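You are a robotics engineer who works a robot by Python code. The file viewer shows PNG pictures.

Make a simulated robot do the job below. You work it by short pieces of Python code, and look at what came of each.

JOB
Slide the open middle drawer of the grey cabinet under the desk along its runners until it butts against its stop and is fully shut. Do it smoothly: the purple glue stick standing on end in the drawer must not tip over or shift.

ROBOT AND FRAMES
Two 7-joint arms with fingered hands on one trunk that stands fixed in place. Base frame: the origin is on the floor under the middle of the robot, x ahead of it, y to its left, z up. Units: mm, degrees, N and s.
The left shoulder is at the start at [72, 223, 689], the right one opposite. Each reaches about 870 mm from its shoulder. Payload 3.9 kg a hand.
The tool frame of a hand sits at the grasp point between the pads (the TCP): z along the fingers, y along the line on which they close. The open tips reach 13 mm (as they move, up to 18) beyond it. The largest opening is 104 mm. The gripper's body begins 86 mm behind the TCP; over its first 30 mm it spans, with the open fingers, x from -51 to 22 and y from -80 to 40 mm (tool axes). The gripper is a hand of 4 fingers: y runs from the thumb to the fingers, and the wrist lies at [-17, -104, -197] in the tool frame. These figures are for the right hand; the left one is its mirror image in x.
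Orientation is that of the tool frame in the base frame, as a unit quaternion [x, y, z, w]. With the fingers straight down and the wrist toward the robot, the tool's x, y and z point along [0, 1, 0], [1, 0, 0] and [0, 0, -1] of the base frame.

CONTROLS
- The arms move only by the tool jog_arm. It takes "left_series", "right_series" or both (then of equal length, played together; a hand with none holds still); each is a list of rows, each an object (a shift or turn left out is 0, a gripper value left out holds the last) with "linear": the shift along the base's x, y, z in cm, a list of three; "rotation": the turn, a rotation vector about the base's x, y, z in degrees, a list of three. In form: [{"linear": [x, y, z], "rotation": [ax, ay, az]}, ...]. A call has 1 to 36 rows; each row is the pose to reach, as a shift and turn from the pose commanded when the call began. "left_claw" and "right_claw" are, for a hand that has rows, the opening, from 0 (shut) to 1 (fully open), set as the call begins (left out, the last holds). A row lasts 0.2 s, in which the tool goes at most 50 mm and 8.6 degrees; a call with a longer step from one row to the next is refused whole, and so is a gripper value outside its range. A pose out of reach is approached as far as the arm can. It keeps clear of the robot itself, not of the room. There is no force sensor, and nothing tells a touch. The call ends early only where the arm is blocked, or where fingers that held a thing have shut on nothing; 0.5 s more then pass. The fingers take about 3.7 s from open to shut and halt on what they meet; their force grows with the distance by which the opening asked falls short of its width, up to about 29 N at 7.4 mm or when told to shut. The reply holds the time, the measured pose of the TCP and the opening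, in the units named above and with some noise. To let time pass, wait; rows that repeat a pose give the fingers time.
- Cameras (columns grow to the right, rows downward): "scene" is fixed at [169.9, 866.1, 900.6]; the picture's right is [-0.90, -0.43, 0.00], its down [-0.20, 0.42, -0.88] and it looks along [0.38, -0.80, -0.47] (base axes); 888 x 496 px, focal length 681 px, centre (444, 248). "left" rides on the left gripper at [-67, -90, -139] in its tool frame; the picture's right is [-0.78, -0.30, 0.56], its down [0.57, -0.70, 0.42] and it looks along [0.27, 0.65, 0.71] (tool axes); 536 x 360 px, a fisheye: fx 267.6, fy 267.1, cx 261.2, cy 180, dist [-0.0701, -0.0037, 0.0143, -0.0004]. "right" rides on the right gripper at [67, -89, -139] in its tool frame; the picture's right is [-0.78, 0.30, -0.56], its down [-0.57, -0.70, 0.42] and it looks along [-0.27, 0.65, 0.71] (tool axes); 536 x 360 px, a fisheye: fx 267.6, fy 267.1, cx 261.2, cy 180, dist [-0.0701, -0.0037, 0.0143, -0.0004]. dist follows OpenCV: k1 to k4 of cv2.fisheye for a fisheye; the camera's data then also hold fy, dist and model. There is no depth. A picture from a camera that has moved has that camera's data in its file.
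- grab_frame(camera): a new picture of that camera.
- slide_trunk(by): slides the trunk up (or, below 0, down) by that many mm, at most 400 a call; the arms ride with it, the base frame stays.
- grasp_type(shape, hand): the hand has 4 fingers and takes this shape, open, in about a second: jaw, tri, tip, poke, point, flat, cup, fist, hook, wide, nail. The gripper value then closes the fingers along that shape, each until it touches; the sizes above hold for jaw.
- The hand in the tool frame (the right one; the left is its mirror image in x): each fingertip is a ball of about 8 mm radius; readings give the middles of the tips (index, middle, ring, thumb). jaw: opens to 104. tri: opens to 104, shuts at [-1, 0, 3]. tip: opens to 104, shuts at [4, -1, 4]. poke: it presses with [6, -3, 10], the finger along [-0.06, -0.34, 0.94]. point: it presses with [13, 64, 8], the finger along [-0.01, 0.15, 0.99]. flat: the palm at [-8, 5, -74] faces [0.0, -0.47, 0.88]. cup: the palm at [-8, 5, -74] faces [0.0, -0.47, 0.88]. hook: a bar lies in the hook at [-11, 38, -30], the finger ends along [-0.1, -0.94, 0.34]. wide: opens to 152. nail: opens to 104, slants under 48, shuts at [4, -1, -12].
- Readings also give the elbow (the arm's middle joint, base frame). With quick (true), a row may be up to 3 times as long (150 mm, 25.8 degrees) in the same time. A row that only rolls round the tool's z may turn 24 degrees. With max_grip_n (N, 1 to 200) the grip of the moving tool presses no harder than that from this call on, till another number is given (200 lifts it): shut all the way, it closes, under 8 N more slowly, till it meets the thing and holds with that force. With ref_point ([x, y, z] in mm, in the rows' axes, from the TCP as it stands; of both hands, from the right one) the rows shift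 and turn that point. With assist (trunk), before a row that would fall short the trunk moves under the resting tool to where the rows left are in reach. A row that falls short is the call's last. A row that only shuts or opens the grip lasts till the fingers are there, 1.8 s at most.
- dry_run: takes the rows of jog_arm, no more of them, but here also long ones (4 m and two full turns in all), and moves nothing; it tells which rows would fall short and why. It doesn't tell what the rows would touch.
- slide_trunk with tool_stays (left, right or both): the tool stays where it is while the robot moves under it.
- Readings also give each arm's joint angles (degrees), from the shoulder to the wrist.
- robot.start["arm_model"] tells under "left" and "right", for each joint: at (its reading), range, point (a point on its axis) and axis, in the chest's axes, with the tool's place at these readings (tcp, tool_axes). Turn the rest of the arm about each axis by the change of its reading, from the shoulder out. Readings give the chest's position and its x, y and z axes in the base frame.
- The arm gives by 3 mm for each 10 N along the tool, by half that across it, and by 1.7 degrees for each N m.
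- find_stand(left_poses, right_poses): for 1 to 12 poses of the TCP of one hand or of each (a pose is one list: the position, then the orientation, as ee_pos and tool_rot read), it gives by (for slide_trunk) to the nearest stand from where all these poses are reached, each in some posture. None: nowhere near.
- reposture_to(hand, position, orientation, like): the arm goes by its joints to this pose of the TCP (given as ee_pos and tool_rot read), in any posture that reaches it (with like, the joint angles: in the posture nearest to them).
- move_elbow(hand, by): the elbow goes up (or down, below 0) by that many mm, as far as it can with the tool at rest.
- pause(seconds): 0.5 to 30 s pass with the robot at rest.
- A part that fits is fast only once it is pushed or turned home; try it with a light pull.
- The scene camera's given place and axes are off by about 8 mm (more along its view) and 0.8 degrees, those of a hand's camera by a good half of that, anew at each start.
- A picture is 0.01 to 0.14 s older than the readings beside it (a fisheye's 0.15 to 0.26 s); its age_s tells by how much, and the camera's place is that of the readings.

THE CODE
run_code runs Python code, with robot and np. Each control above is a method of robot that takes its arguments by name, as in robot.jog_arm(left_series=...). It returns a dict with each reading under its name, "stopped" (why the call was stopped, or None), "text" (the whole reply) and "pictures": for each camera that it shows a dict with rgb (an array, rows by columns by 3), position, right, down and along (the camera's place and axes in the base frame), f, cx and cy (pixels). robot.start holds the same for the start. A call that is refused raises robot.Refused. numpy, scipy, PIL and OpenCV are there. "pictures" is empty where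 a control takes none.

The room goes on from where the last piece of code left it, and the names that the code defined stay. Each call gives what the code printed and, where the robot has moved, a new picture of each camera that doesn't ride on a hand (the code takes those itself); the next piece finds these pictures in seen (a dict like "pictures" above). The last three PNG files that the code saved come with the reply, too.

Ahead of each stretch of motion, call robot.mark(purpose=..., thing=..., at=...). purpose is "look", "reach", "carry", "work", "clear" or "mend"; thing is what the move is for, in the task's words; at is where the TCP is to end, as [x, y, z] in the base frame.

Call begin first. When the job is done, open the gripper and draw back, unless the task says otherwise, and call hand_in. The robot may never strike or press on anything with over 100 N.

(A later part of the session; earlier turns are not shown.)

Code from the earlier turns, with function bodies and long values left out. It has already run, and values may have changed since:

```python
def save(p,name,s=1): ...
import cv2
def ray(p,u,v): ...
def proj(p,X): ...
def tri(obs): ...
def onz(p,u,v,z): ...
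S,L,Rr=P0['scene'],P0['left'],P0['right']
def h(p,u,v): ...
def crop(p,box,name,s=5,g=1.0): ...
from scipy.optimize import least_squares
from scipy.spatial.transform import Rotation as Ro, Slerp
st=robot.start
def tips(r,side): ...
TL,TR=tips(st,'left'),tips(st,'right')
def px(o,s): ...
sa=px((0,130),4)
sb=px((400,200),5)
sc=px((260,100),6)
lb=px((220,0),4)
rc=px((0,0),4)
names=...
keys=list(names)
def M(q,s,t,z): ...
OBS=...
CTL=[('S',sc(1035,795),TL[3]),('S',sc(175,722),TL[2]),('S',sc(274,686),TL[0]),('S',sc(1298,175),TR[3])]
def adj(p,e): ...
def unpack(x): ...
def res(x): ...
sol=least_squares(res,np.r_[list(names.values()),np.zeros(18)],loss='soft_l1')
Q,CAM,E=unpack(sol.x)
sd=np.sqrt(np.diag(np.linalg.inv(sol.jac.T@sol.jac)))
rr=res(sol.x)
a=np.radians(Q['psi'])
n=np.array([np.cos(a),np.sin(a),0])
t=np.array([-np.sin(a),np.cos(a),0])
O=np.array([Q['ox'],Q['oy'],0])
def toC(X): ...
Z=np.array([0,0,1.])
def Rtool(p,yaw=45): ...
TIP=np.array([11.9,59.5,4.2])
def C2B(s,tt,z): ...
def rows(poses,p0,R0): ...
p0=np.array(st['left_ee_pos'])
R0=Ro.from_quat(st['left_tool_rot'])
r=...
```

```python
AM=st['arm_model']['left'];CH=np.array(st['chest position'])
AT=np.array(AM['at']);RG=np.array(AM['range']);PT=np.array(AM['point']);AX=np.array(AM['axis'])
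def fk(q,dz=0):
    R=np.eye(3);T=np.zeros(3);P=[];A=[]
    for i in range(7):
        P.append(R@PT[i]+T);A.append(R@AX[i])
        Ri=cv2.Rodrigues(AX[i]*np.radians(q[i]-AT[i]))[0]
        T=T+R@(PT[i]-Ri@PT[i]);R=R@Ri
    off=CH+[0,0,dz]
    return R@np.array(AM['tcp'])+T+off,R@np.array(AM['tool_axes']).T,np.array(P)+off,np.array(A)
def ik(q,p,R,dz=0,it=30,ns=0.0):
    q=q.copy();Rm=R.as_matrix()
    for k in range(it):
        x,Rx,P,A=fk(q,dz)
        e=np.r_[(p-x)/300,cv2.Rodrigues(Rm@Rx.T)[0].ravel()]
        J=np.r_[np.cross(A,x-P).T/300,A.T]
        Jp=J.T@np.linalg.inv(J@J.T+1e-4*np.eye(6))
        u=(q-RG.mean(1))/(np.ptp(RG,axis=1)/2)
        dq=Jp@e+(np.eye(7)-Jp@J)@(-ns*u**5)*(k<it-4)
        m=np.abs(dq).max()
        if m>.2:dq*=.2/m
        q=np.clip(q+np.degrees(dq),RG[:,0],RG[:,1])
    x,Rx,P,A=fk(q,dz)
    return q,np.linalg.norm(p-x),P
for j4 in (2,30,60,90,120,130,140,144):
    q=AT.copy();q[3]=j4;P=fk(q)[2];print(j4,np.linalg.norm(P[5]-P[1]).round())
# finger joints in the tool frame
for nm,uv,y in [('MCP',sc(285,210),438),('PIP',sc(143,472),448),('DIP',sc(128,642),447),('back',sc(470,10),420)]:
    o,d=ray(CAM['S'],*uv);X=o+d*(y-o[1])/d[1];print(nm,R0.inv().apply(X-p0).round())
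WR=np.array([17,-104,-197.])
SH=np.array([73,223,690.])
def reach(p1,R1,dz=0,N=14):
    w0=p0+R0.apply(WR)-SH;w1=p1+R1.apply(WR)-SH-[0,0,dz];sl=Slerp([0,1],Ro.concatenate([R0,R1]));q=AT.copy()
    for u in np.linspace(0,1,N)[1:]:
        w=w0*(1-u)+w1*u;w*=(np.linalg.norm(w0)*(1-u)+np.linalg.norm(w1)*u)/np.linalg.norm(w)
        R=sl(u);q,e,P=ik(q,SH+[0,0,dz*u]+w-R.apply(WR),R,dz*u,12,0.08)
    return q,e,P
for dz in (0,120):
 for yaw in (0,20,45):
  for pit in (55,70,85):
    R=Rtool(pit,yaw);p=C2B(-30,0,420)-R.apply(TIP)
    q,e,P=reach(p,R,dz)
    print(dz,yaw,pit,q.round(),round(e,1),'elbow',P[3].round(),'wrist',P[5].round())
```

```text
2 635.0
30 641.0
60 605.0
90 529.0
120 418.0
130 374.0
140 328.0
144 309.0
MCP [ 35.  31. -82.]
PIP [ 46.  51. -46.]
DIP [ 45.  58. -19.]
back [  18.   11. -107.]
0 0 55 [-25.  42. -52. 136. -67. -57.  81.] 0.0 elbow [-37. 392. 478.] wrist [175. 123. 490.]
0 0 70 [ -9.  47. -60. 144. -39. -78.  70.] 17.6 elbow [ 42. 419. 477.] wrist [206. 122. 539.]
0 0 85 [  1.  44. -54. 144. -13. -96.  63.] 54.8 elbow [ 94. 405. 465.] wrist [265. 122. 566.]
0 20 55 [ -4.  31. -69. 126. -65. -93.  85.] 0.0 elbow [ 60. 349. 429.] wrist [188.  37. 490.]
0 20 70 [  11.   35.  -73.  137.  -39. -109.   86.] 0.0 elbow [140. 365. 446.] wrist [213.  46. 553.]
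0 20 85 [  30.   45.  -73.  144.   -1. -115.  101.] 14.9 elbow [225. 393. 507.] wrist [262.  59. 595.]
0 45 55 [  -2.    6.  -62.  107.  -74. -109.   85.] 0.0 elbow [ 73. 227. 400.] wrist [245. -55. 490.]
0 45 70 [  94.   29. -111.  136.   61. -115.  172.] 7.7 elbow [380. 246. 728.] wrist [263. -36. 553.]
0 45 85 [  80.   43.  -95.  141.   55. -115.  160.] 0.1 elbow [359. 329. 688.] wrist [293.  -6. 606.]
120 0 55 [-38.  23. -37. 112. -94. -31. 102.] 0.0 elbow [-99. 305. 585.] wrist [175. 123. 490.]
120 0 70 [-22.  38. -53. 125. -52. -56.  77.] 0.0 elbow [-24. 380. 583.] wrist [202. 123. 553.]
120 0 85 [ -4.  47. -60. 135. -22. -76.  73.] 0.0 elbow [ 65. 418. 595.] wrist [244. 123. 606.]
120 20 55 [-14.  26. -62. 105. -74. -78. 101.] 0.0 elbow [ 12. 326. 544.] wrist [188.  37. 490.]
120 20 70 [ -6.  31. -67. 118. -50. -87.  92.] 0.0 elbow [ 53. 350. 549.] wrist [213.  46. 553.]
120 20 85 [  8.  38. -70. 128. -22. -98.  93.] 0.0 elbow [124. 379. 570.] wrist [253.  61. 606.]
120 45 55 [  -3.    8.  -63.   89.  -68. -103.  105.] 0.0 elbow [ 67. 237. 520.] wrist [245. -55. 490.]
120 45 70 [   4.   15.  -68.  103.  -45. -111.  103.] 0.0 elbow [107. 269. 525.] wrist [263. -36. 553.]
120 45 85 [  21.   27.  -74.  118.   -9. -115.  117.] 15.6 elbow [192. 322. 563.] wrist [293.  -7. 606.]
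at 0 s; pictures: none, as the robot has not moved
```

```python
def arc(p1,R1,N=12):
    w0=p0+R0.apply(WR)-SH;w1=p1+R1.apply(WR)-SH;sl=Slerp([0,1],Ro.concatenate([R0,R1]));out=[]
    for u in np.linspace(0,1,N+1)[1:]:
        w=w0*(1-u)+w1*u;w*=(np.linalg.norm(w0)*(1-u)+np.linalg.norm(w1)*u)/np.linalg.norm(w)
        R=sl(u);out.append((SH+w-R.apply(WR),R))
    return out
for yaw in (20,30,38,45):
  for pit in (45,55,62):
    R=Rtool(pit,yaw)
    ps=arc(C2B(-35,0,490)-R.apply(TIP),R)+[(C2B(s,0,420)-R.apply(TIP),R) for s in (-25,20,60,100,150,200,250,300,350,415)]
    r=robot.dry_run(left_series=rows(ps,p0,R0))
    q=AT.copy();qs=[]
    for p,Rk in ps:
        q,e,P=ik(q,p,Rk,0,14,0.08);qs.append(q)
    qs=np.array(qs)
    print(yaw,pit,r['text'].split('\n')[0][:230],'| j4max',qs[:,3].max().round(),'j6min',qs[:,5].min().round(),qs[12].round(),qs[-1].round())
```

```text
20 45 every row is in reach | j4max 135.0 j6min -95.0 [ -9.  31. -66. 119. -78. -86.  92.] [ 13.  44. -25.  79. -49. -33. 103.]
20 55 every row is in reach | j4max 140.0 j6min -107.0 [ -5.  31. -67. 126. -65. -91.  85.] [ 14.  45. -24.  87. -22. -39.  78.]
20 62 every row is in reach | j4max 143.0 j6min -115.0 [ -2.  31. -68. 131. -56. -96.  81.] [ 15.  44. -21.  90.  -7. -45.  63.]
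30 45 every row is in reach | j4max 133.0 j6min -107.0 [ -9.  20. -63. 112. -81. -93.  90.] [ 15.  33. -20.  77. -51. -43.  94.]
30 55 every row is in reach | j4max 136.0 j6min -115.0 [ -9.  18. -63. 119. -72. -95.  82.] [ 16.  30. -15.  83. -31. -48.  71.]
30 62 every row is in reach | j4max 139.0 j6min -115.0 [ -7.  17. -63. 123. -65. -99.  77.] [ 18.  27. -12.  86. -21. -54.  58.]
38 45 every row is in reach | j4max 131.0 j6min -114.0 [-10.  10. -60. 106. -85. -96.  89.] [ 18.  25. -16.  72. -56. -50.  91.]
38 55 every row is in reach | j4max 134.0 j6min -115.0 [-12.   7. -59. 112. -78. -96.  81.] [ 19.  22. -12.  78. -40. -54.  72.]
38 62 left hand would fall short: row 12, 13 (row 12: joint 4, 6, 7 at its end (1 is at the shoulder); short by 10.0 mm and 1.0 degrees; another posture of the arm reaches the last pose; with assist the robot looks for a place from whic | j4max 144.0 j6min -115.0 [  97.   24. -120.  137.   56. -115.  172.] [ 60.  67. -90.  90.   9. -65. 117.]
45 45 every row is in reach | j4max 130.0 j6min -115.0 [-11.   2. -56. 100. -89. -98.  89.] [ 22.  19. -14.  67. -60. -56.  92.]
45 55 every row is in reach | j4max 132.0 j6min -115.0 [  -4.    5.  -60.  107.  -75. -107.   84.] [ 23.  18. -11.  73. -46. -59.  76.]
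45 62 left hand would fall short: row 12, 13 (row 12: joint 6, 7 at its end (1 is at the shoulder); short by 17.0 mm and 3.0 degrees; another posture of the arm reaches the last pose; with assist the robot looks for a place from which t | j4max 139.0 j6min -115.0 [  98.   22. -116.  132.   65. -115.  172.] [ 65.  63. -94.  87.  15. -71. 120.]
at 0 s; pictures: scene
```

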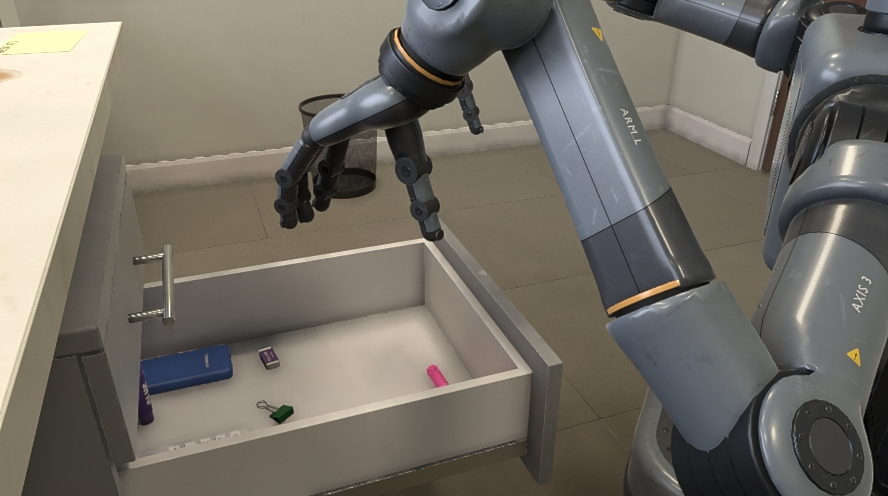

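```python
from scipy.optimize import minimize
YAW,PIT,TT,ZP=37,45,0,420
RP=Rtool(PIT,YAW)
HS=np.array([[-12.5,59,2.6,10],[11.9,59.5,4.2,10],[35.3,60,-.7,10],[0,-60,1,10],[-12,55,-44,13],[12,55,-44,13],[38,52,-46,13],[-12,31,-82,16],[35,31,-82,16],
 [0,-52,-45,15],[0,-45,-85,22],[12,-10,-105,36],[17,-60,-140,48],[17,-104,-197,60],[-67,-90,-139,30]])
pr=np.array(st['right_ee_pos']);Rr0=Ro.from_quat(st['right_tool_rot'])
RS=np.c_[pr+Rr0.apply(HS[:,:3]*[-1,1,1]),HS[:,3]]
RS=np.r_[RS,[np.r_[np.array([453,38,819.])*(1-u)+np.array([400,-289,770.])*u,50] for u in (.25,.5,.75,1)]]
def boxd(X,lo,hi):
    d=np.maximum(np.array(lo)-X,X-np.array(hi));return np.linalg.norm(np.maximum(d,0),axis=1)+np.minimum(d.max(1),0)
def env(Sph,s0=0):
    X=np.c_[(Sph[:,:3]-O)@n,(Sph[:,:3]-O)@t,Sph[:,2]]
    B=[([s0,-207,285],[s0+16,207,458]),([s0+16,-185,295],[520,185,428]),([s0-45,-85,367],[s0,85,382]),([417,-207,0],[950,207,601]),([372,-85,513],[417,85,527]),([392,-450,690],[1100,1000,745])]
    return np.min([boxd(X,*b) for b in B],0)-Sph[:,3]
def handS(p,R): return np.c_[p+R.apply(HS[:,:3]),HS[:,3]]
def armS(P): return np.array([np.r_[P[3],65]]+[np.r_[P[4]*(1-u)+P[5]*u,50] for u in (-.3,0,.2,.4,.6,.8)])
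def rdist(Sph): return (np.linalg.norm(Sph[:,None,:3]-RS[None,:,:3],axis=2)-Sph[:,None,3]-RS[None,:,3]).min()
from math import comb
def bez(C,u): C=np.array(C,float);m=len(C)-1;return sum(comb(m,i)*u**i*(1-u)**(m-i)*C[i] for i in range(m+1))
tip0=p0+R0.apply(TIP);SPRE=-28
def pose(x,u):
    c=[tip0,x[0:3],x[3:6],C2B(SPRE-x[6],TT+x[12],ZP+x[7]),C2B(SPRE,TT,ZP)]
    R=Rtool(bez([90,x[8]/4,x[9]/4,PIT],u),bez([0,x[10]/4,x[11]/4,YAW],u))
    return bez(c,u)-R.apply(TIP),R
def evalp(x,N=20,show=False):
    q=AT.copy();cost=0;prev=p0;pq=q
    for u in np.linspace(0,1,N+1)[1:]:
        p,R=pose(x,u);q,e,P=ik(q,p,R,0,3,0)
        H=handS(p,R);A=armS(P);dh=env(H).min();da=env(A).min();dr=min(rdist(H),rdist(A))
        need=35 if u<.8 else 35-(u-.8)/.2*17
        cost+=(max(0,need-dh)**2+max(0,45-da)**2+max(0,50-dr)**2+4*max(0,q[3]-135)**2+4*max(0,-105-q[5])**2+e**2)/N
        cost+=N*(np.sum((p-prev)**2)/2e4+np.sum((q-pq)**2)/8e3);prev=p;pq=q
        if show: print(round(u,2),p.round(),q.round(),'elb',P[3].round(),'hand %.0f arm %.0f right %.0f'%(dh,da,dr))
    return cost
x0=np.r_[600,380,600, 560,200,580, 25,130, 65*4,45*4,10*4,28*4,0].astype(float)
o=minimize(evalp,x0,method='L-BFGS-B',options=dict(maxiter=40,eps=.3));XB=o.x
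print(XB.round(),o.fun);evalp(XB,20,True)
```

```text
[708. 400. 570. 628. 222. 616.  39. 245. 143. 113.  38.  99.  13.] 26.24504031602022
0.05 [490. 396. 624.] [  4.  61.  26. 132.  60. -92.  27.] elb [112. 482. 564.] hand 108 arm 213 right 160
0.1 [518. 385. 607.] [  2.  58.  20. 134.  49. -83.  30.] elb [107. 473. 547.] hand 103 arm 189 right 145
0.15 [539. 370. 594.] [  1.  55.  14. 135.  37. -75.  34.] elb [103. 464. 531.] hand 106 arm 164 right 132
0.2 [554. 353. 585.] [  0.  52.   7. 135.  25. -69.  38.] elb [101. 454. 516.] hand 108 arm 137 right 121
0.25 [563. 333. 578.] [  0.  49.   1. 135.  12. -66.  43.] elb [101. 441. 500.] hand 107 arm 110 right 112
0.3 [567. 311. 573.] [  0.  45.  -6. 135.  -1. -64.  48.] elb [101. 426. 484.] hand 98 arm 85 right 107
0.35 [564. 288. 570.] [  0.  41. -12. 135. -13. -64.  52.] elb [101. 410. 469.] hand 92 arm 63 right 105
0.4 [557. 265. 567.] [  0.  38. -17. 136. -24. -64.  56.] elb [101. 394. 457.] hand 87 arm 48 right 94
0.45 [546. 241. 566.] [  0.  35. -23. 136. -35. -66.  59.] elb [100. 379. 446.] hand 83 arm 42 right 81
0.5 [532. 218. 564.] [  0.  32. -29. 135. -44. -69.  61.] elb [ 98. 364. 438.] hand 79 arm 46 right 77
0.55 [515. 195. 561.] [  0.  29. -35. 135. -53. -73.  63.] elb [ 97. 351. 430.] hand 58 arm 57 right 83
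0.6 [496. 173. 557.] [  0.  27. -41. 134. -61. -77.  65.] elb [ 95. 337. 424.] hand 42 arm 74 right 73
0.65 [476. 153. 550.] [  0.  24. -46. 133. -68. -81.  66.] elb [ 92. 322. 418.] hand 34 arm 93 right 64
0.7 [456. 135. 541.] [ -1.  22. -51. 131. -74. -85.  67.] elb [ 87. 309. 413.] hand 35 arm 114 right 55
0.75 [437. 119. 528.] [ -2.  19. -56. 129. -79. -88.  68.] elb [ 80. 296. 409.] hand 49 arm 131 right 56
0.8 [420. 105. 510.] [ -3.  17. -59. 126. -83. -92.  71.] elb [ 71. 285. 406.] hand 67 arm 148 right 67
0.85 [407.  95. 488.] [ -4.  16. -62. 122. -85. -94.  74.] elb [ 62. 276. 405.] hand 65 arm 163 right 84
0.9 [397.  87. 459.] [ -6.  14. -63. 118. -86. -96.  78.] elb [ 53. 269. 404.] hand 41 arm 176 right 107
0.95 [394.  83. 424.] [ -7.  13. -63. 113. -85. -98.  83.] elb [ 46. 264. 404.] hand 22 arm 180 right 134
1.0 [397.  83. 381.] [ -8.  12. -62. 107. -83. -97.  89.] elb [ 42. 259. 403.] hand 18 arm 174 right 168
at 0 s; pictures: none, as the robot has not moved
```

```python
def swivel(q,p,R,steps):
    out=[]
    for sg in (1,-1):
        qq=q.copy();pv=None
        for k in range(steps):
            x,Rx,P,A=fk(qq);J=np.r_[np.cross(A,x-P).T/300,A.T];v=np.linalg.svd(J)[2][-1]
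            v*=sg*np.sign(v[0]) if pv is None else np.sign(v@pv);pv=v
            qq,e,P=ik(qq+v*12,p,R,0,4,0)
            if e>1:break
            out.append((sg*(k+1),int(env(armS(P)).min()),int(qq[5]),P[3].round().astype(int).tolist()))
    return sorted(out)
q=AT.copy()
for u in np.linspace(0,1,21)[1:]:
    p,R=pose(XB,u);q,e,P=ik(q,p,R,0,4,0)
    if round(u,2) in (.35,.45,.55,.65): print(round(u,2),swivel(q,p,R,4))
def timed(x,N):
    U=np.linspace(0,1,400);ps=[pose(x,u) for u in U]
    d=[np.hypot(np.linalg.norm(b[0]-a[0]),250*(b[1]*a[1].inv()).magnitude()) for a,b in zip(ps,ps[1:])]
    Lc=np.r_[0,np.cumsum(d)];k=(np.arange(N)+.5)/N
    v=np.sin(np.pi/2*np.minimum(1,k/.22))**1.5*np.sin(np.pi/2*np.minimum(1,(1-k)/.3))**1.5
    return [pose(x,u) for u in np.interp(np.cumsum(v)/v.sum()*Lc[-1],Lc,U)]
AP=timed(XB,22)
print([int(np.linalg.norm(b[0]-a[0])) for a,b in zip(AP,AP[1:])],[round(np.degrees((b[1]*a[1].inv()).magnitude()),1) for a,b in zip(AP,AP[1:])])
print(robot.dry_run(left_series=rows(AP+[(C2B(s,TT,ZP)-RP.apply(TIP),RP) for s in np.linspace(0,418,14)],p0,R0))['text'])
```

```text
0.35 [(-4, 123, -62, [108, 499, 607]), (-3, 111, -63, [105, 485, 569]), (-2, 95, -63, [102, 465, 532]), (-1, 78, -63, [101, 440, 499]), (1, 45, -63, [103, 375, 445]), (2, 33, -63, [105, 338, 425]), (3, 29, -62, [109, 298, 412]), (4, 34, -62, [114, 257, 405])]
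0.45 [(-4, 72, -53, [74, 219, 400]), (-3, 59, -56, [78, 261, 402]), (-2, 49, -60, [84, 303, 411]), (-1, 42, -63, [91, 342, 426]), (1, 47, -69, [109, 411, 472]), (2, 57, -71, [119, 439, 502]), (3, 69, -74, [129, 462, 534]), (4, 83, -76, [139, 479, 568])]
0.55 [(-4, 114, -50, [31, 196, 404]), (-3, 104, -56, [45, 237, 401]), (-2, 89, -61, [61, 277, 405]), (-1, 73, -67, [78, 315, 415]), (1, 45, -78, [116, 382, 451]), (2, 40, -82, [135, 409, 475]), (3, 42, -86, [153, 430, 502]), (4, 50, -90, [170, 447, 531])]
0.65 [(-4, 158, -53, [-7, 189, 412]), (-3, 150, -60, [15, 224, 405]), (-2, 135, -67, [39, 259, 404]), (-1, 115, -74, [65, 292, 408]), (1, 72, -87, [119, 349, 432]), (2, 51, -93, [145, 372, 451]), (3, 34, -98, [171, 390, 473]), (4, 25, -103, [194, 405, 497])]
[10, 19, 26, 29, 28, 27, 28, 31, 34, 36, 37, 38, 38, 38, 38, 36, 31, 24, 16, 8, 1] [np.float64(1.9), np.float64(3.7), np.float64(5.3), np.float64(6.4), np.float64(6.7), np.float64(6.7), np.float64(6.5), np.float64(5.9), np.float64(5.0), np.float64(4.1), np.float64(3.4), np.float64(2.9), np.float64(2.7), np.float64(2.8), np.float64(3.0), np.float64(2.9), np.float64(2.4), np.float64(1.8), np.float64(1.1), np.float64(0.5), np.float64(0.1)]
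every row is in reach
left fingertips at the last pose, as now bent (base frame): [[754.0, 415.0, 421.0], [741.0, 434.0, 421.0], [724.0, 451.0, 424.0], [678.0, 373.0, 339.0]]
at 0 s; pictures: scene
```

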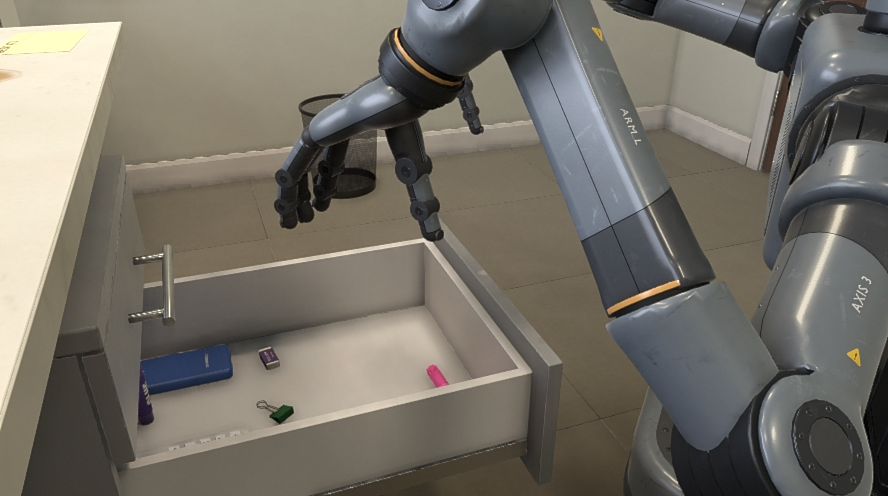

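```python
AP=timed(XB,25)
robot.mark(purpose='reach',thing='front of the open middle drawer',at=[float(v) for v in AP[-1][0].round(1)])
r=robot.jog_arm(left_series=rows(AP,p0,R0));print(r['text'])
cmd=AP[-1]
print('target',cmd[0].round(1),'tips',toC(tips(r,'left')))
P1={c:robot.grab_frame(camera=c)['pictures'][c] for c in ['scene','left','right']}
save(P1['left'],'l.png',2);save(P1['right'],'r.png',2)
```

```text
clock: 5.4
left_ee_pos: [397.8, 82.8, 383.0]
left_tool_rot: [0.412, 0.826, 0.345, 0.17]
left_gripper_width: 103.7
left_shape: jaw
left_fingertips: [[-12.5, 59.0, 2.6], [11.9, 59.5, 4.2], [35.3, 59.9, -0.7], [0.3, -60.0, 0.7]]
left_joint angles: [-6.6, 12.9, -62.8, 107.0, -82.1, -98.8, 88.5]
left_elbow: [46.5, 264.3, 402.8]
right_ee_pos: [556.3, 55.0, 620.7]
right_tool_rot: [0.707, 0.708, 0.0, 0.0]
right_gripper_width: 103.8
right_shape: jaw
right_fingertips: [[12.3, 59.8, 2.5], [-10.6, 59.9, 4.2], [-35.1, 59.4, -0.1], [-0.4, -59.9, 0.7]]
right_joint angles: [94.1, 39.9, -62.1, 90.0, -114.3, 89.9, -112.5]
right_elbow: [363.9, -289.1, 768.4]
left joints allow a turn about the tool's z of: [360.0, -40.0]
trunk travel left (down, up): [-142.0, 798.0]
chest position: [1.1, 0.1, 690.1]
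chest axes: [[1.0, 0.0, -0.0001], [0.0, 1.0, 0.0], [0.0001, 0.0, 1.0]]
target [397.   82.9 380.9] tips [[-3.250e+01 -2.460e+01  4.230e+02]
 [-2.770e+01 -6.000e-01  4.223e+02]
 [-2.760e+01  2.300e+01  4.261e+02]
 [-1.150e+02  1.000e-01  3.399e+02]]
at 5 s; pictures: scene, l.png, r.png
```

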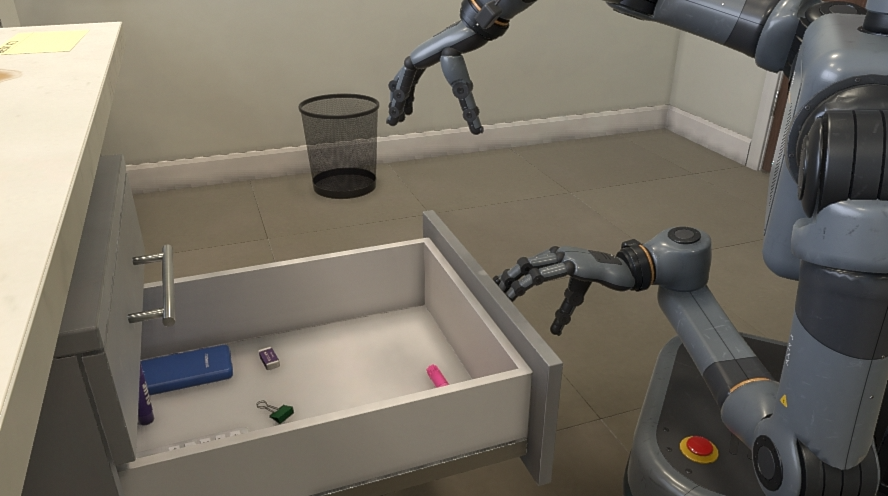

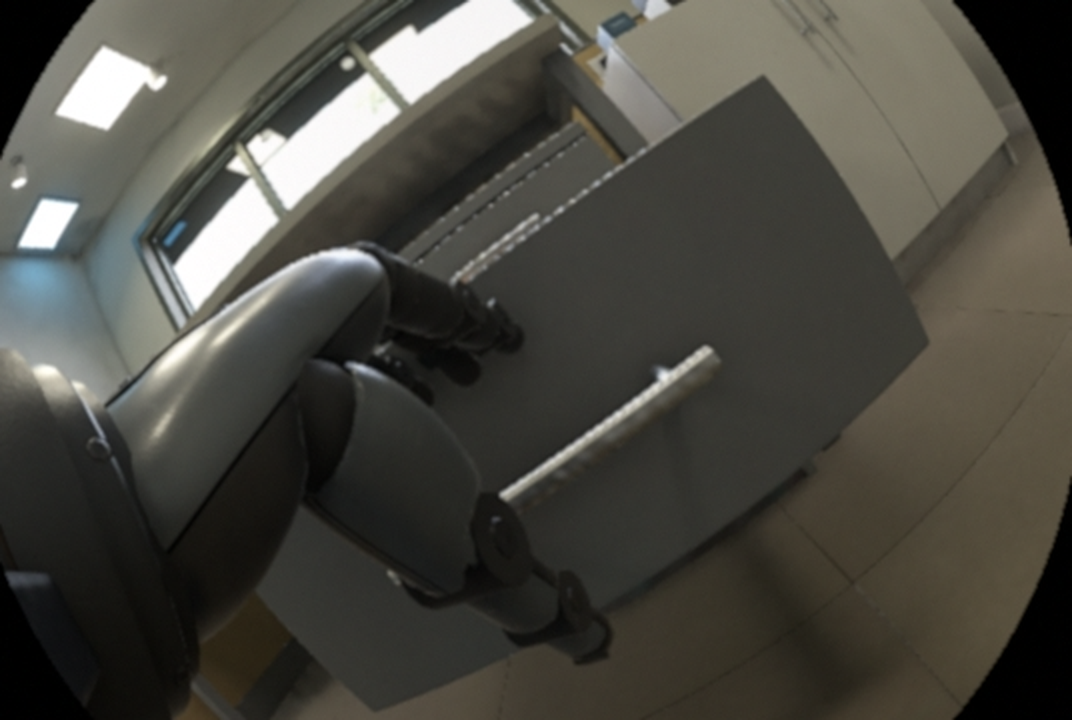

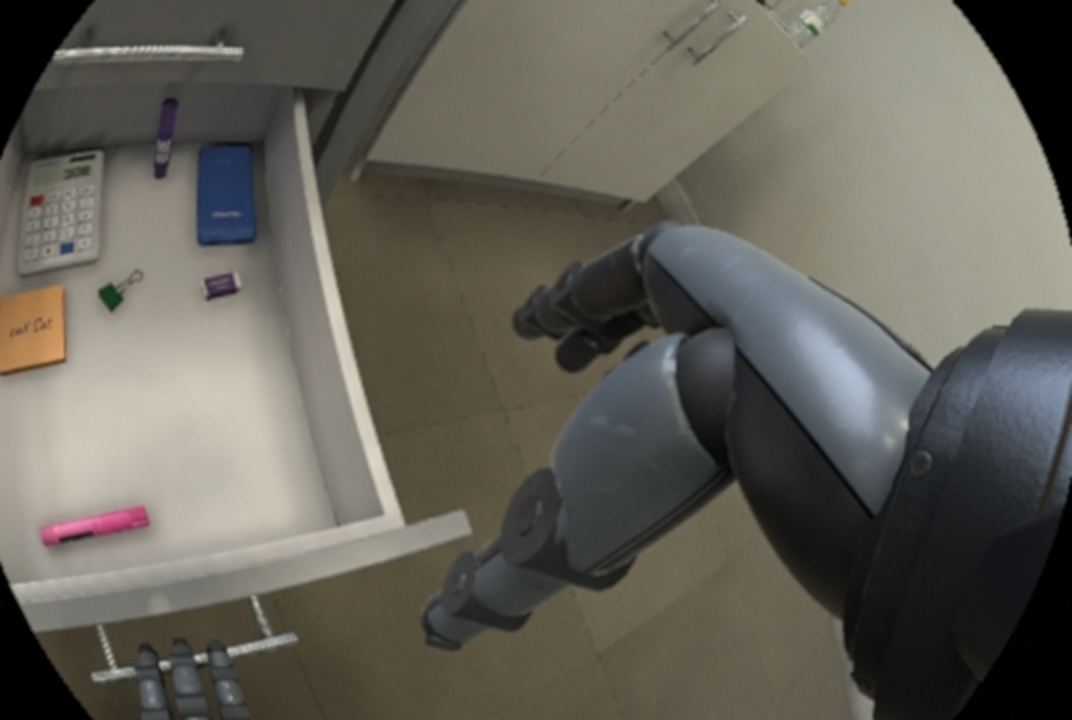

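```python
def prof(knots):
    # knots: (time, speed), cosine-blended; gives the distance at each row
    T=np.arange(0,knots[-1][0]+1e-6,.002);v=np.zeros_like(T)
    for (ta,va),(tb,vb) in zip(knots,knots[1:]):
        m=(T>=ta)&(T<=tb);v[m]=va+(vb-va)*(1-np.cos(np.pi*(T[m]-ta)/(tb-ta)))/2
    return np.interp(np.arange(.2,knots[-1][0]+1e-6,.2),T,np.cumsum(v)*.002)
def line(ds): return [{'linear':[float(v) for v in n*d/10]} for d in ds]
scur=SPRE
ds=prof([(0,0),(.4,15),(1.8,15),(2.8,50),(3.6,50),(4.8,0)]);print(ds.round(1))
robot.mark(purpose='work',thing='middle drawer, pushed shut along its runners',at=[float(v) for v in (C2B(409,TT,ZP)-RP.apply(TIP)).round(1)])
r=robot.jog_arm(left_series=line(ds));scur+=ds[-1]
def rep(r):
    print(r['stopped'],r['clock'],'cmd s',round(scur,1),'tcp',r['left_ee_pos'],'rigid tip',toC(np.array(r['left_ee_pos'])+Ro.from_quat(r['left_tool_rot']).apply(TIP)))
    print(r['left_fingertips'],toC(tips(r,'left')).tolist(),r['left_joint angles'],r['left_elbow'],r['chest position'])
np.set_printoptions(suppress=True);rep(r);r2=r
P2={c:robot.grab_frame(camera=c)['pictures'][c] for c in ['scene','left','right']}
save(P2['left'],'l.png',2);crop(P2['right'],(0,0,280,360),'c.png',4,0.7)
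```

```text
[  0.6   3.    6.    9.   12.   15.   18.   21.   24.   27.2  31.7  38.2
  46.8  56.5  66.5  76.5  86.5  96.5 106.3 114.8 121.1 124.8 126.3 126.5]
None 10.7 cmd s 98.5 tcp [486.3, 171.6, 382.2] rigid tip [ 97.7  -0.5 421.5]
[[-12.5, 59.0, 2.6], [11.9, 59.5, 4.2], [35.3, 59.9, -0.7], [0.3, -60.0, 0.7]] [[92.8, -24.4, 422.2], [97.7, -0.5, 421.5], [97.8, 23.1, 425.3], [10.3, 0.3, 339.1]] [-2.3, 22.0, -48.6, 108.8, -69.4, -87.6, 89.0] [77.0, 309.3, 413.6] [1.1, 0.1, 689.9]
at 11 s; pictures: scene, l.png, c.png
```

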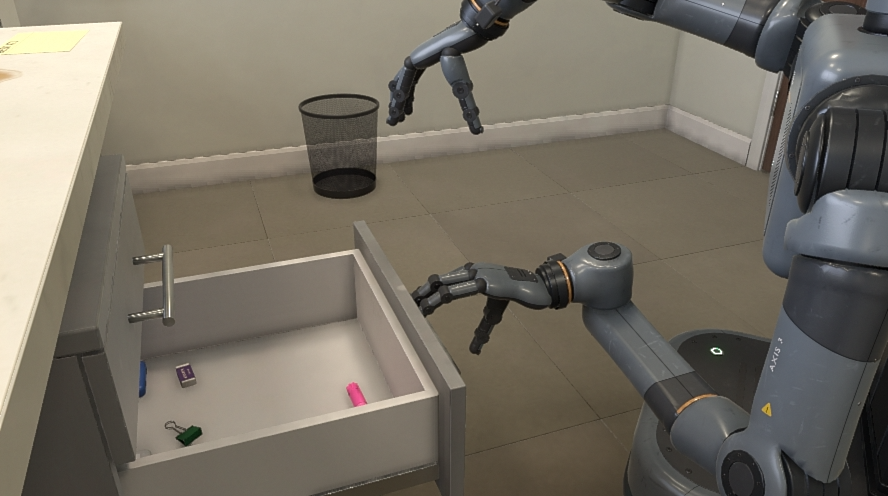

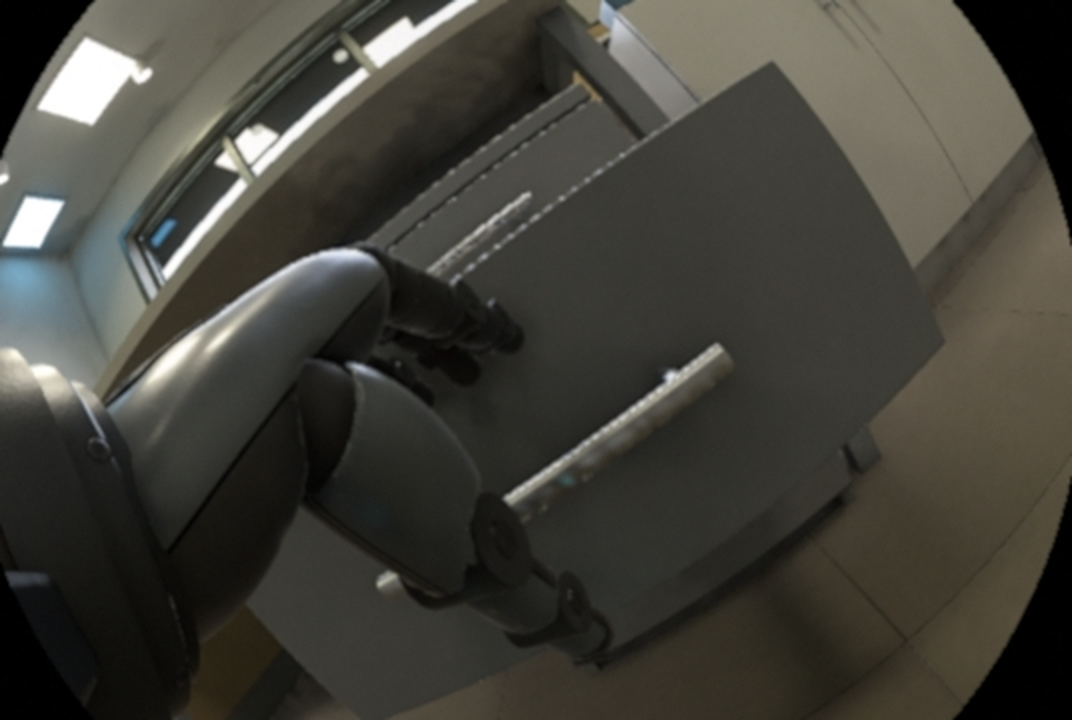

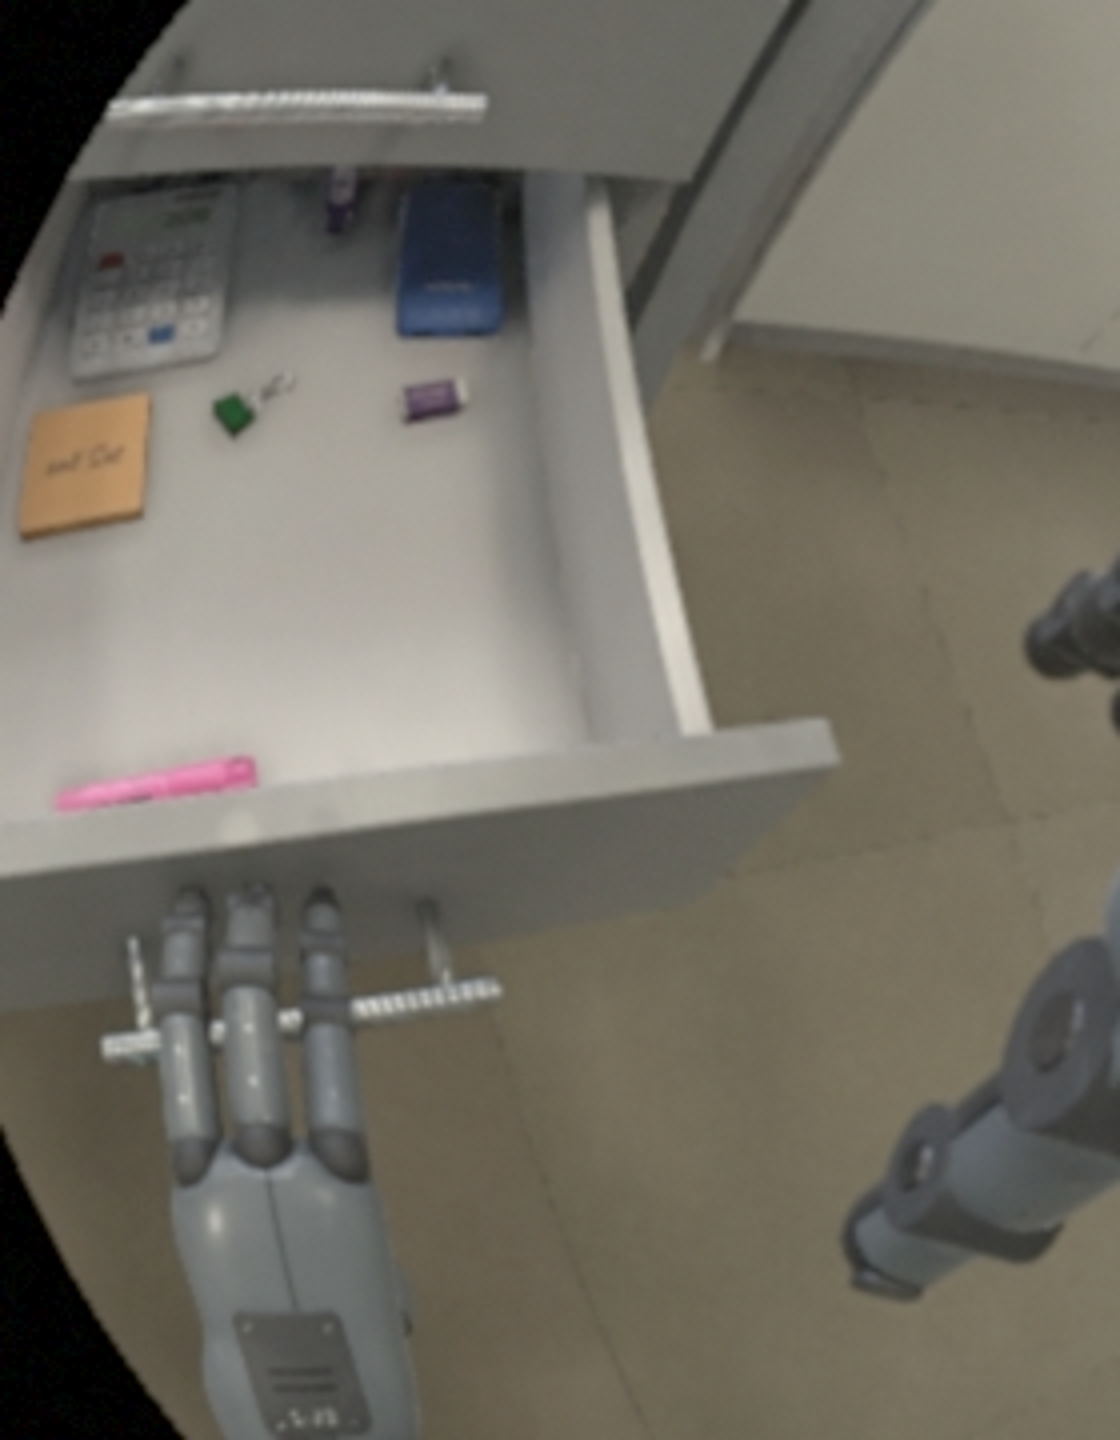

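```python
print('R corner',toC(onz(CAM['R'],*rc(840,759),Q['zt'])),'was',toC(onz(CAM['R'],*rc(944,1064),Q['zt'])))
print('S corner',toC(onz(CAM['S'],465.3,386.5,Q['zt'])),'was',toC(onz(CAM['S'],*sb(813,817),Q['zt'])))
print('glue',toC(onz(CAM['R'],*rc(337,234),Q['zf'])),'was',toC(onz(CAM['R'],*rc(320,357),Q['zf'])))
print('clip',toC(onz(CAM['R'],*rc(234,414),Q['zf'])),'was',toC(onz(CAM['R'],*rc(221,593),Q['zf'])))
crop(P2['scene'],(330,200,530,496),'a.png',5,0.7)
```

```text
R corner [ 110.1 -206.9  458.1] was [  -0.1 -206.4  458.1]
S corner [110.3 208.1 458.1] was [  0.5 207.1 458.1]
glue [541.3 -31.3 316.9] was [431.7 -29.6 316.9]
clip [393.4  20.7 316.9] was [282.6  21.  316.9]
at 11 s; pictures: a.png
```

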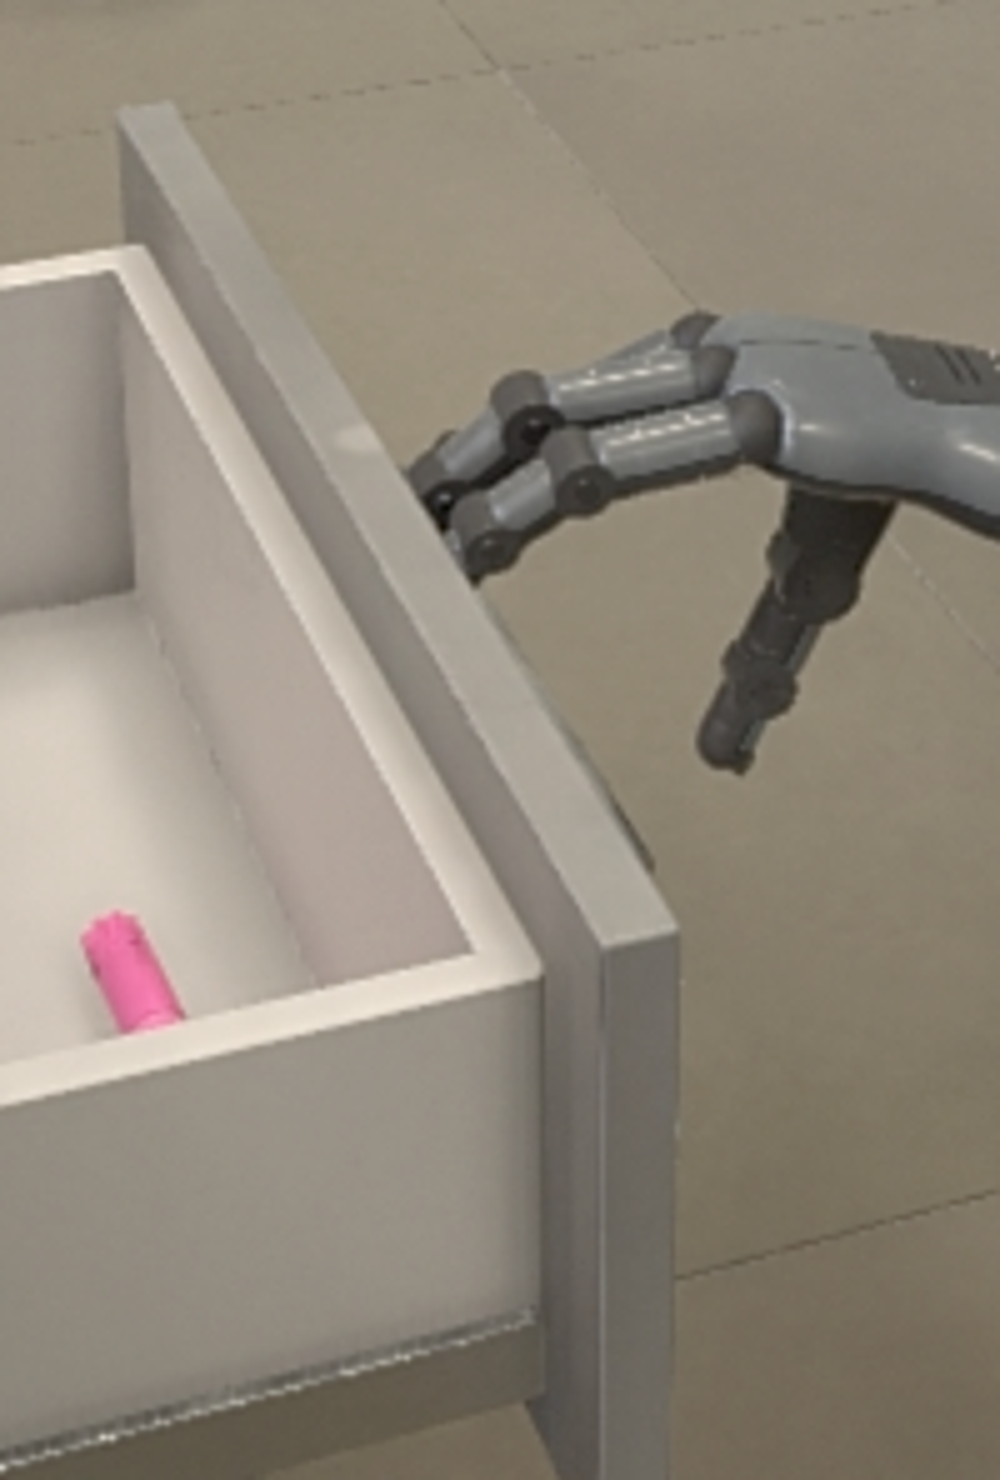

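```python
ds=prof([(0,0),(1.0,48),(5.6,48),(7.2,0)]);print(len(ds),ds[-1])
r=robot.jog_arm(left_series=line(ds));scur+=ds[-1];rep(r);r3=r
P3={c:robot.grab_frame(camera=c)['pictures'][c] for c in ['scene','left','right']}
save(P3['left'],'l.png',2);crop(P3['right'],(0,0,240,180),'c.png',5,0.7);crop(P3['scene'],(40,230,300,496),'a.png',5,0.6)
```

```text
36 283.1999999999998
None 18.3 cmd s 381.7 tcp [686.4, 372.6, 380.7] rigid tip [381.4   0.2 420. ]
[[-12.5, 59.0, 2.6], [11.9, 59.5, 4.2], [35.3, 59.9, -0.7], [0.3, -60.0, 0.7]] [[376.5, -23.8, 420.7], [381.4, 0.2, 420.0], [381.5, 23.8, 423.7], [293.9, 0.8, 337.6]] [16.4, 33.6, -28.1, 80.5, -48.3, -58.5, 95.1] [178.9, 366.9, 458.2] [1.1, 0.1, 690.0]
at 18 s; pictures: scene, l.png, c.png, a.png
```

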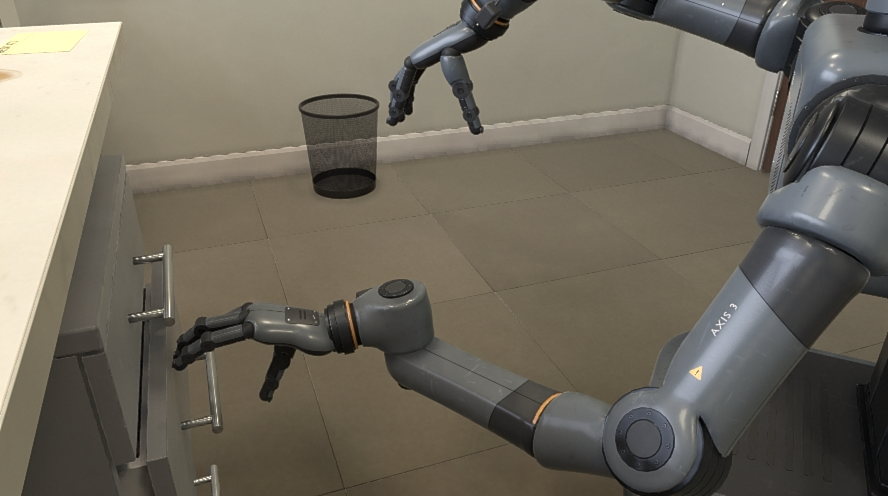

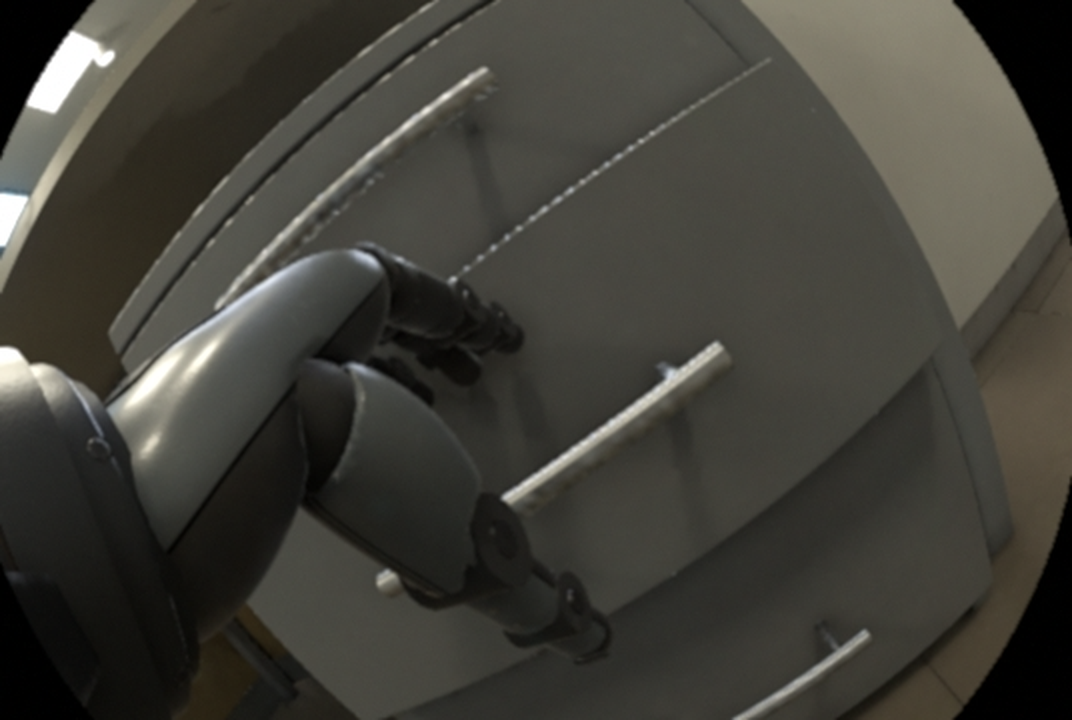

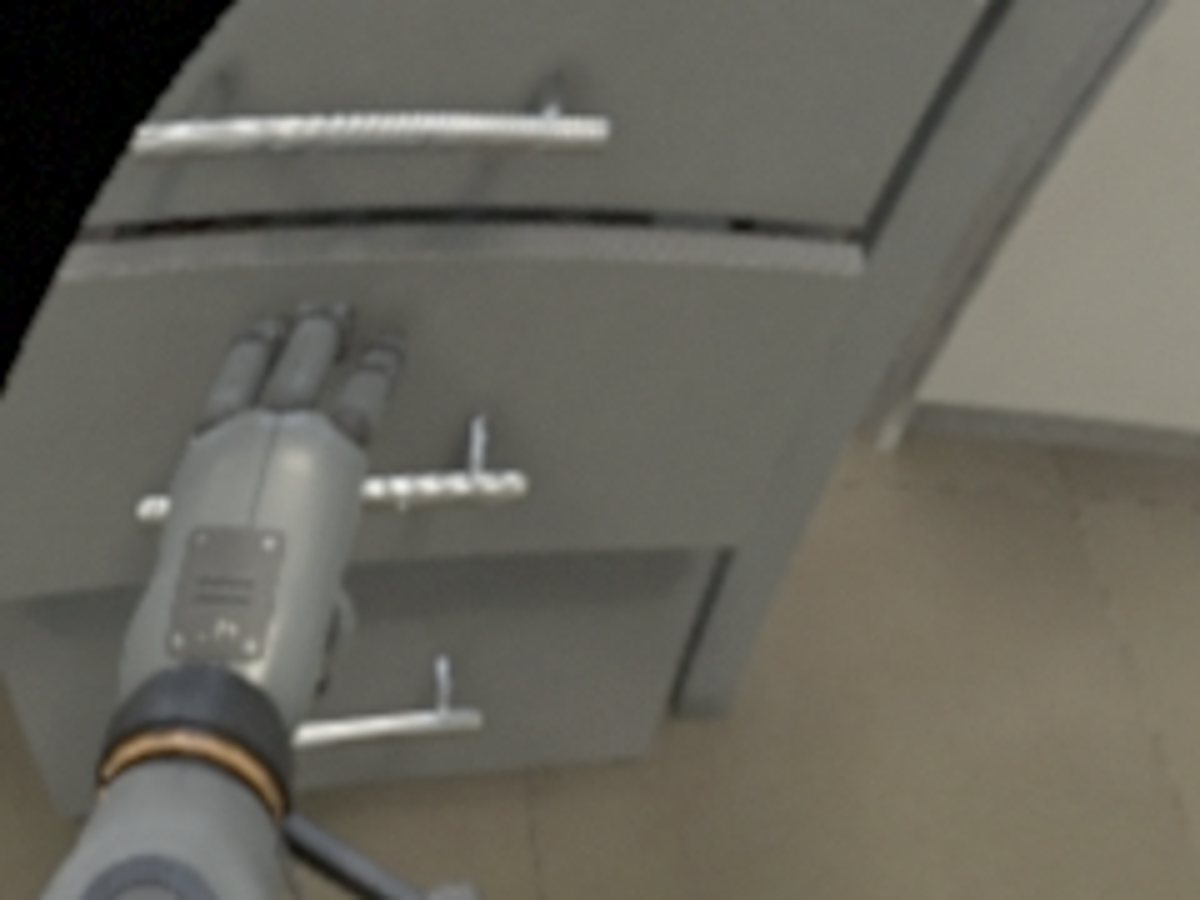

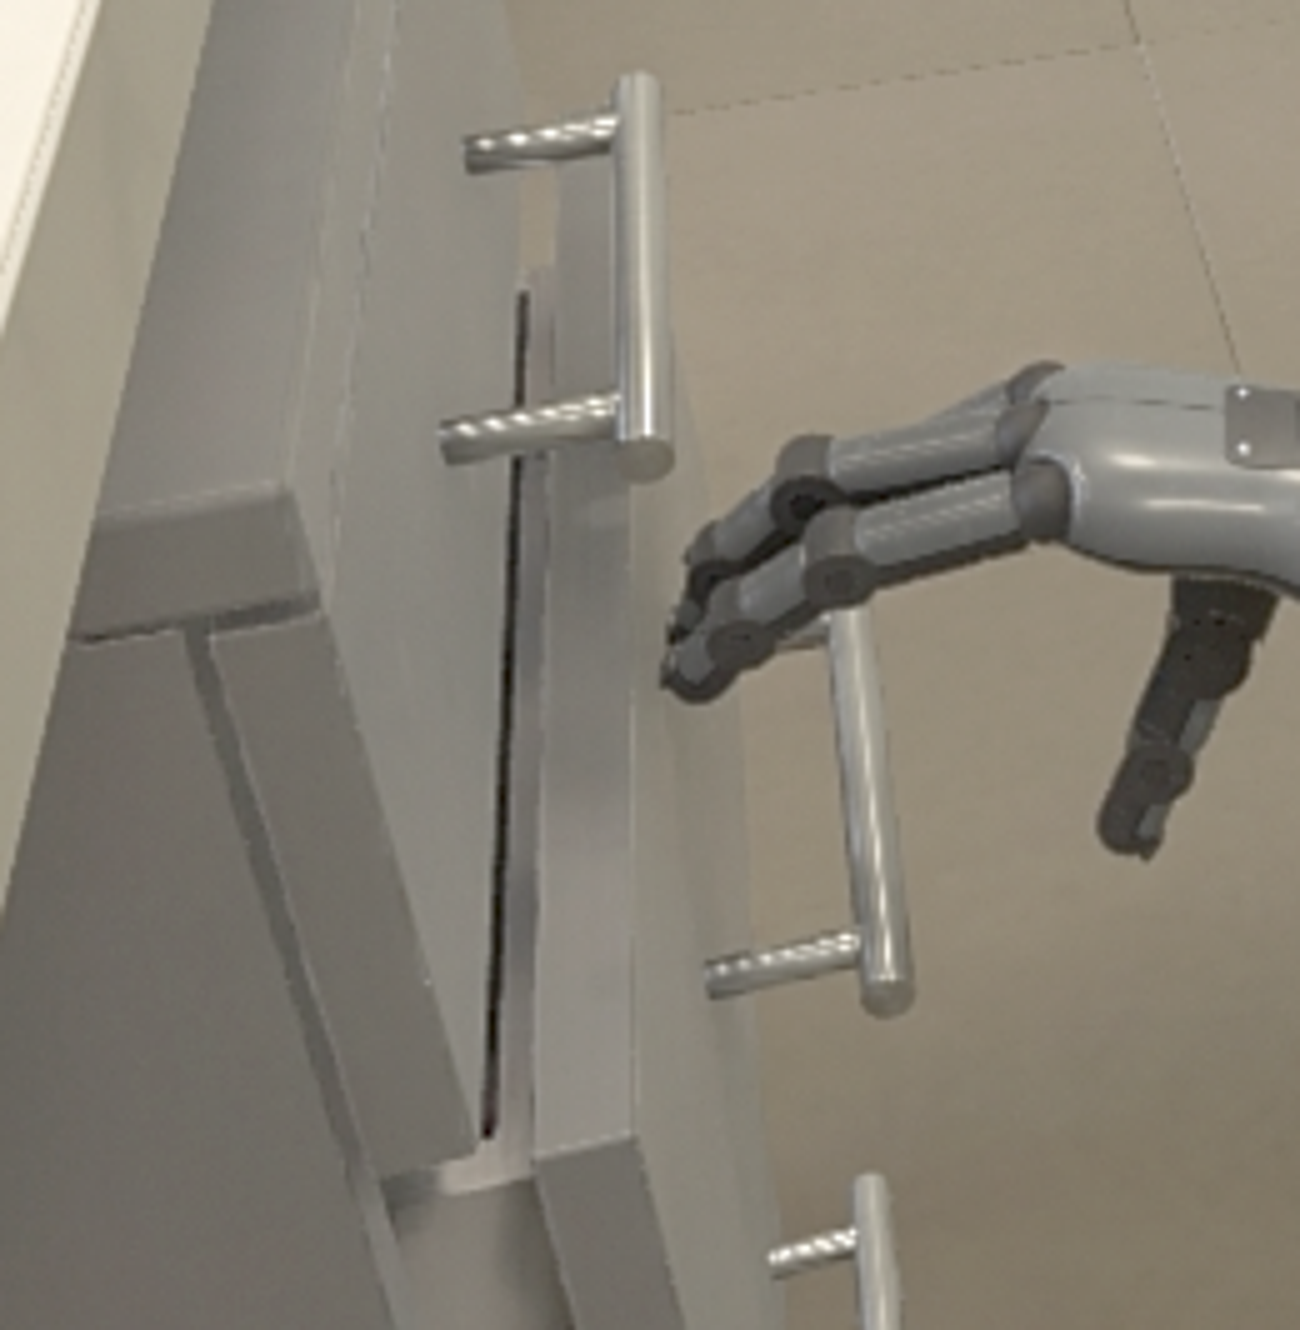

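```python
s5=px((40,230),5)
print(toC(onz(CAM['S'],*s5(638,1135),Q['zt'])),toC(onz(CAM['S'],*s5(478,1152),Q['zt']+3)))
ds=prof([(0,0),(.6,14),(1.2,14),(2.0,6),(2.8,6),(3.4,0)]);ds*=27.5/ds[-1];print(ds.round(1))
r=robot.jog_arm(left_series=line(ds));scur+=ds[-1];rep(r);r4=r
P4={c:robot.grab_frame(camera=c)['pictures'][c] for c in ['scene','left','right']}
crop(P4['right'],(0,0,240,180),'c.png',5,0.7);crop(P4['scene'],(40,230,300,496),'a.png',5,0.6)
```

```text
[391.1 207.4 458.1] [416.7 205.6 461.1]
[ 0.2  1.7  4.3  7.1  9.9 12.8 15.5 17.8 19.5 20.8 22.  23.3 24.5 25.7
 26.8 27.4 27.5]
None 21.8 cmd s 409.2 tcp [706.6, 390.3, 382.3] rigid tip [408.   -1.7 421.7]
[[-12.5, 59.0, 2.6], [11.9, 59.5, 4.2], [35.3, 58.9, 1.3], [0.3, -60.0, 0.7]] [[403.2, -25.6, 422.4], [408.0, -1.7, 421.7], [408.8, 21.8, 423.4], [320.8, -0.9, 339.1]] [19.6, 34.6, -28.4, 75.3, -47.1, -55.7, 96.8] [196.5, 368.3, 469.2] [1.0, 0.0, 690.4]
at 22 s; pictures: scene, c.png, a.png
```

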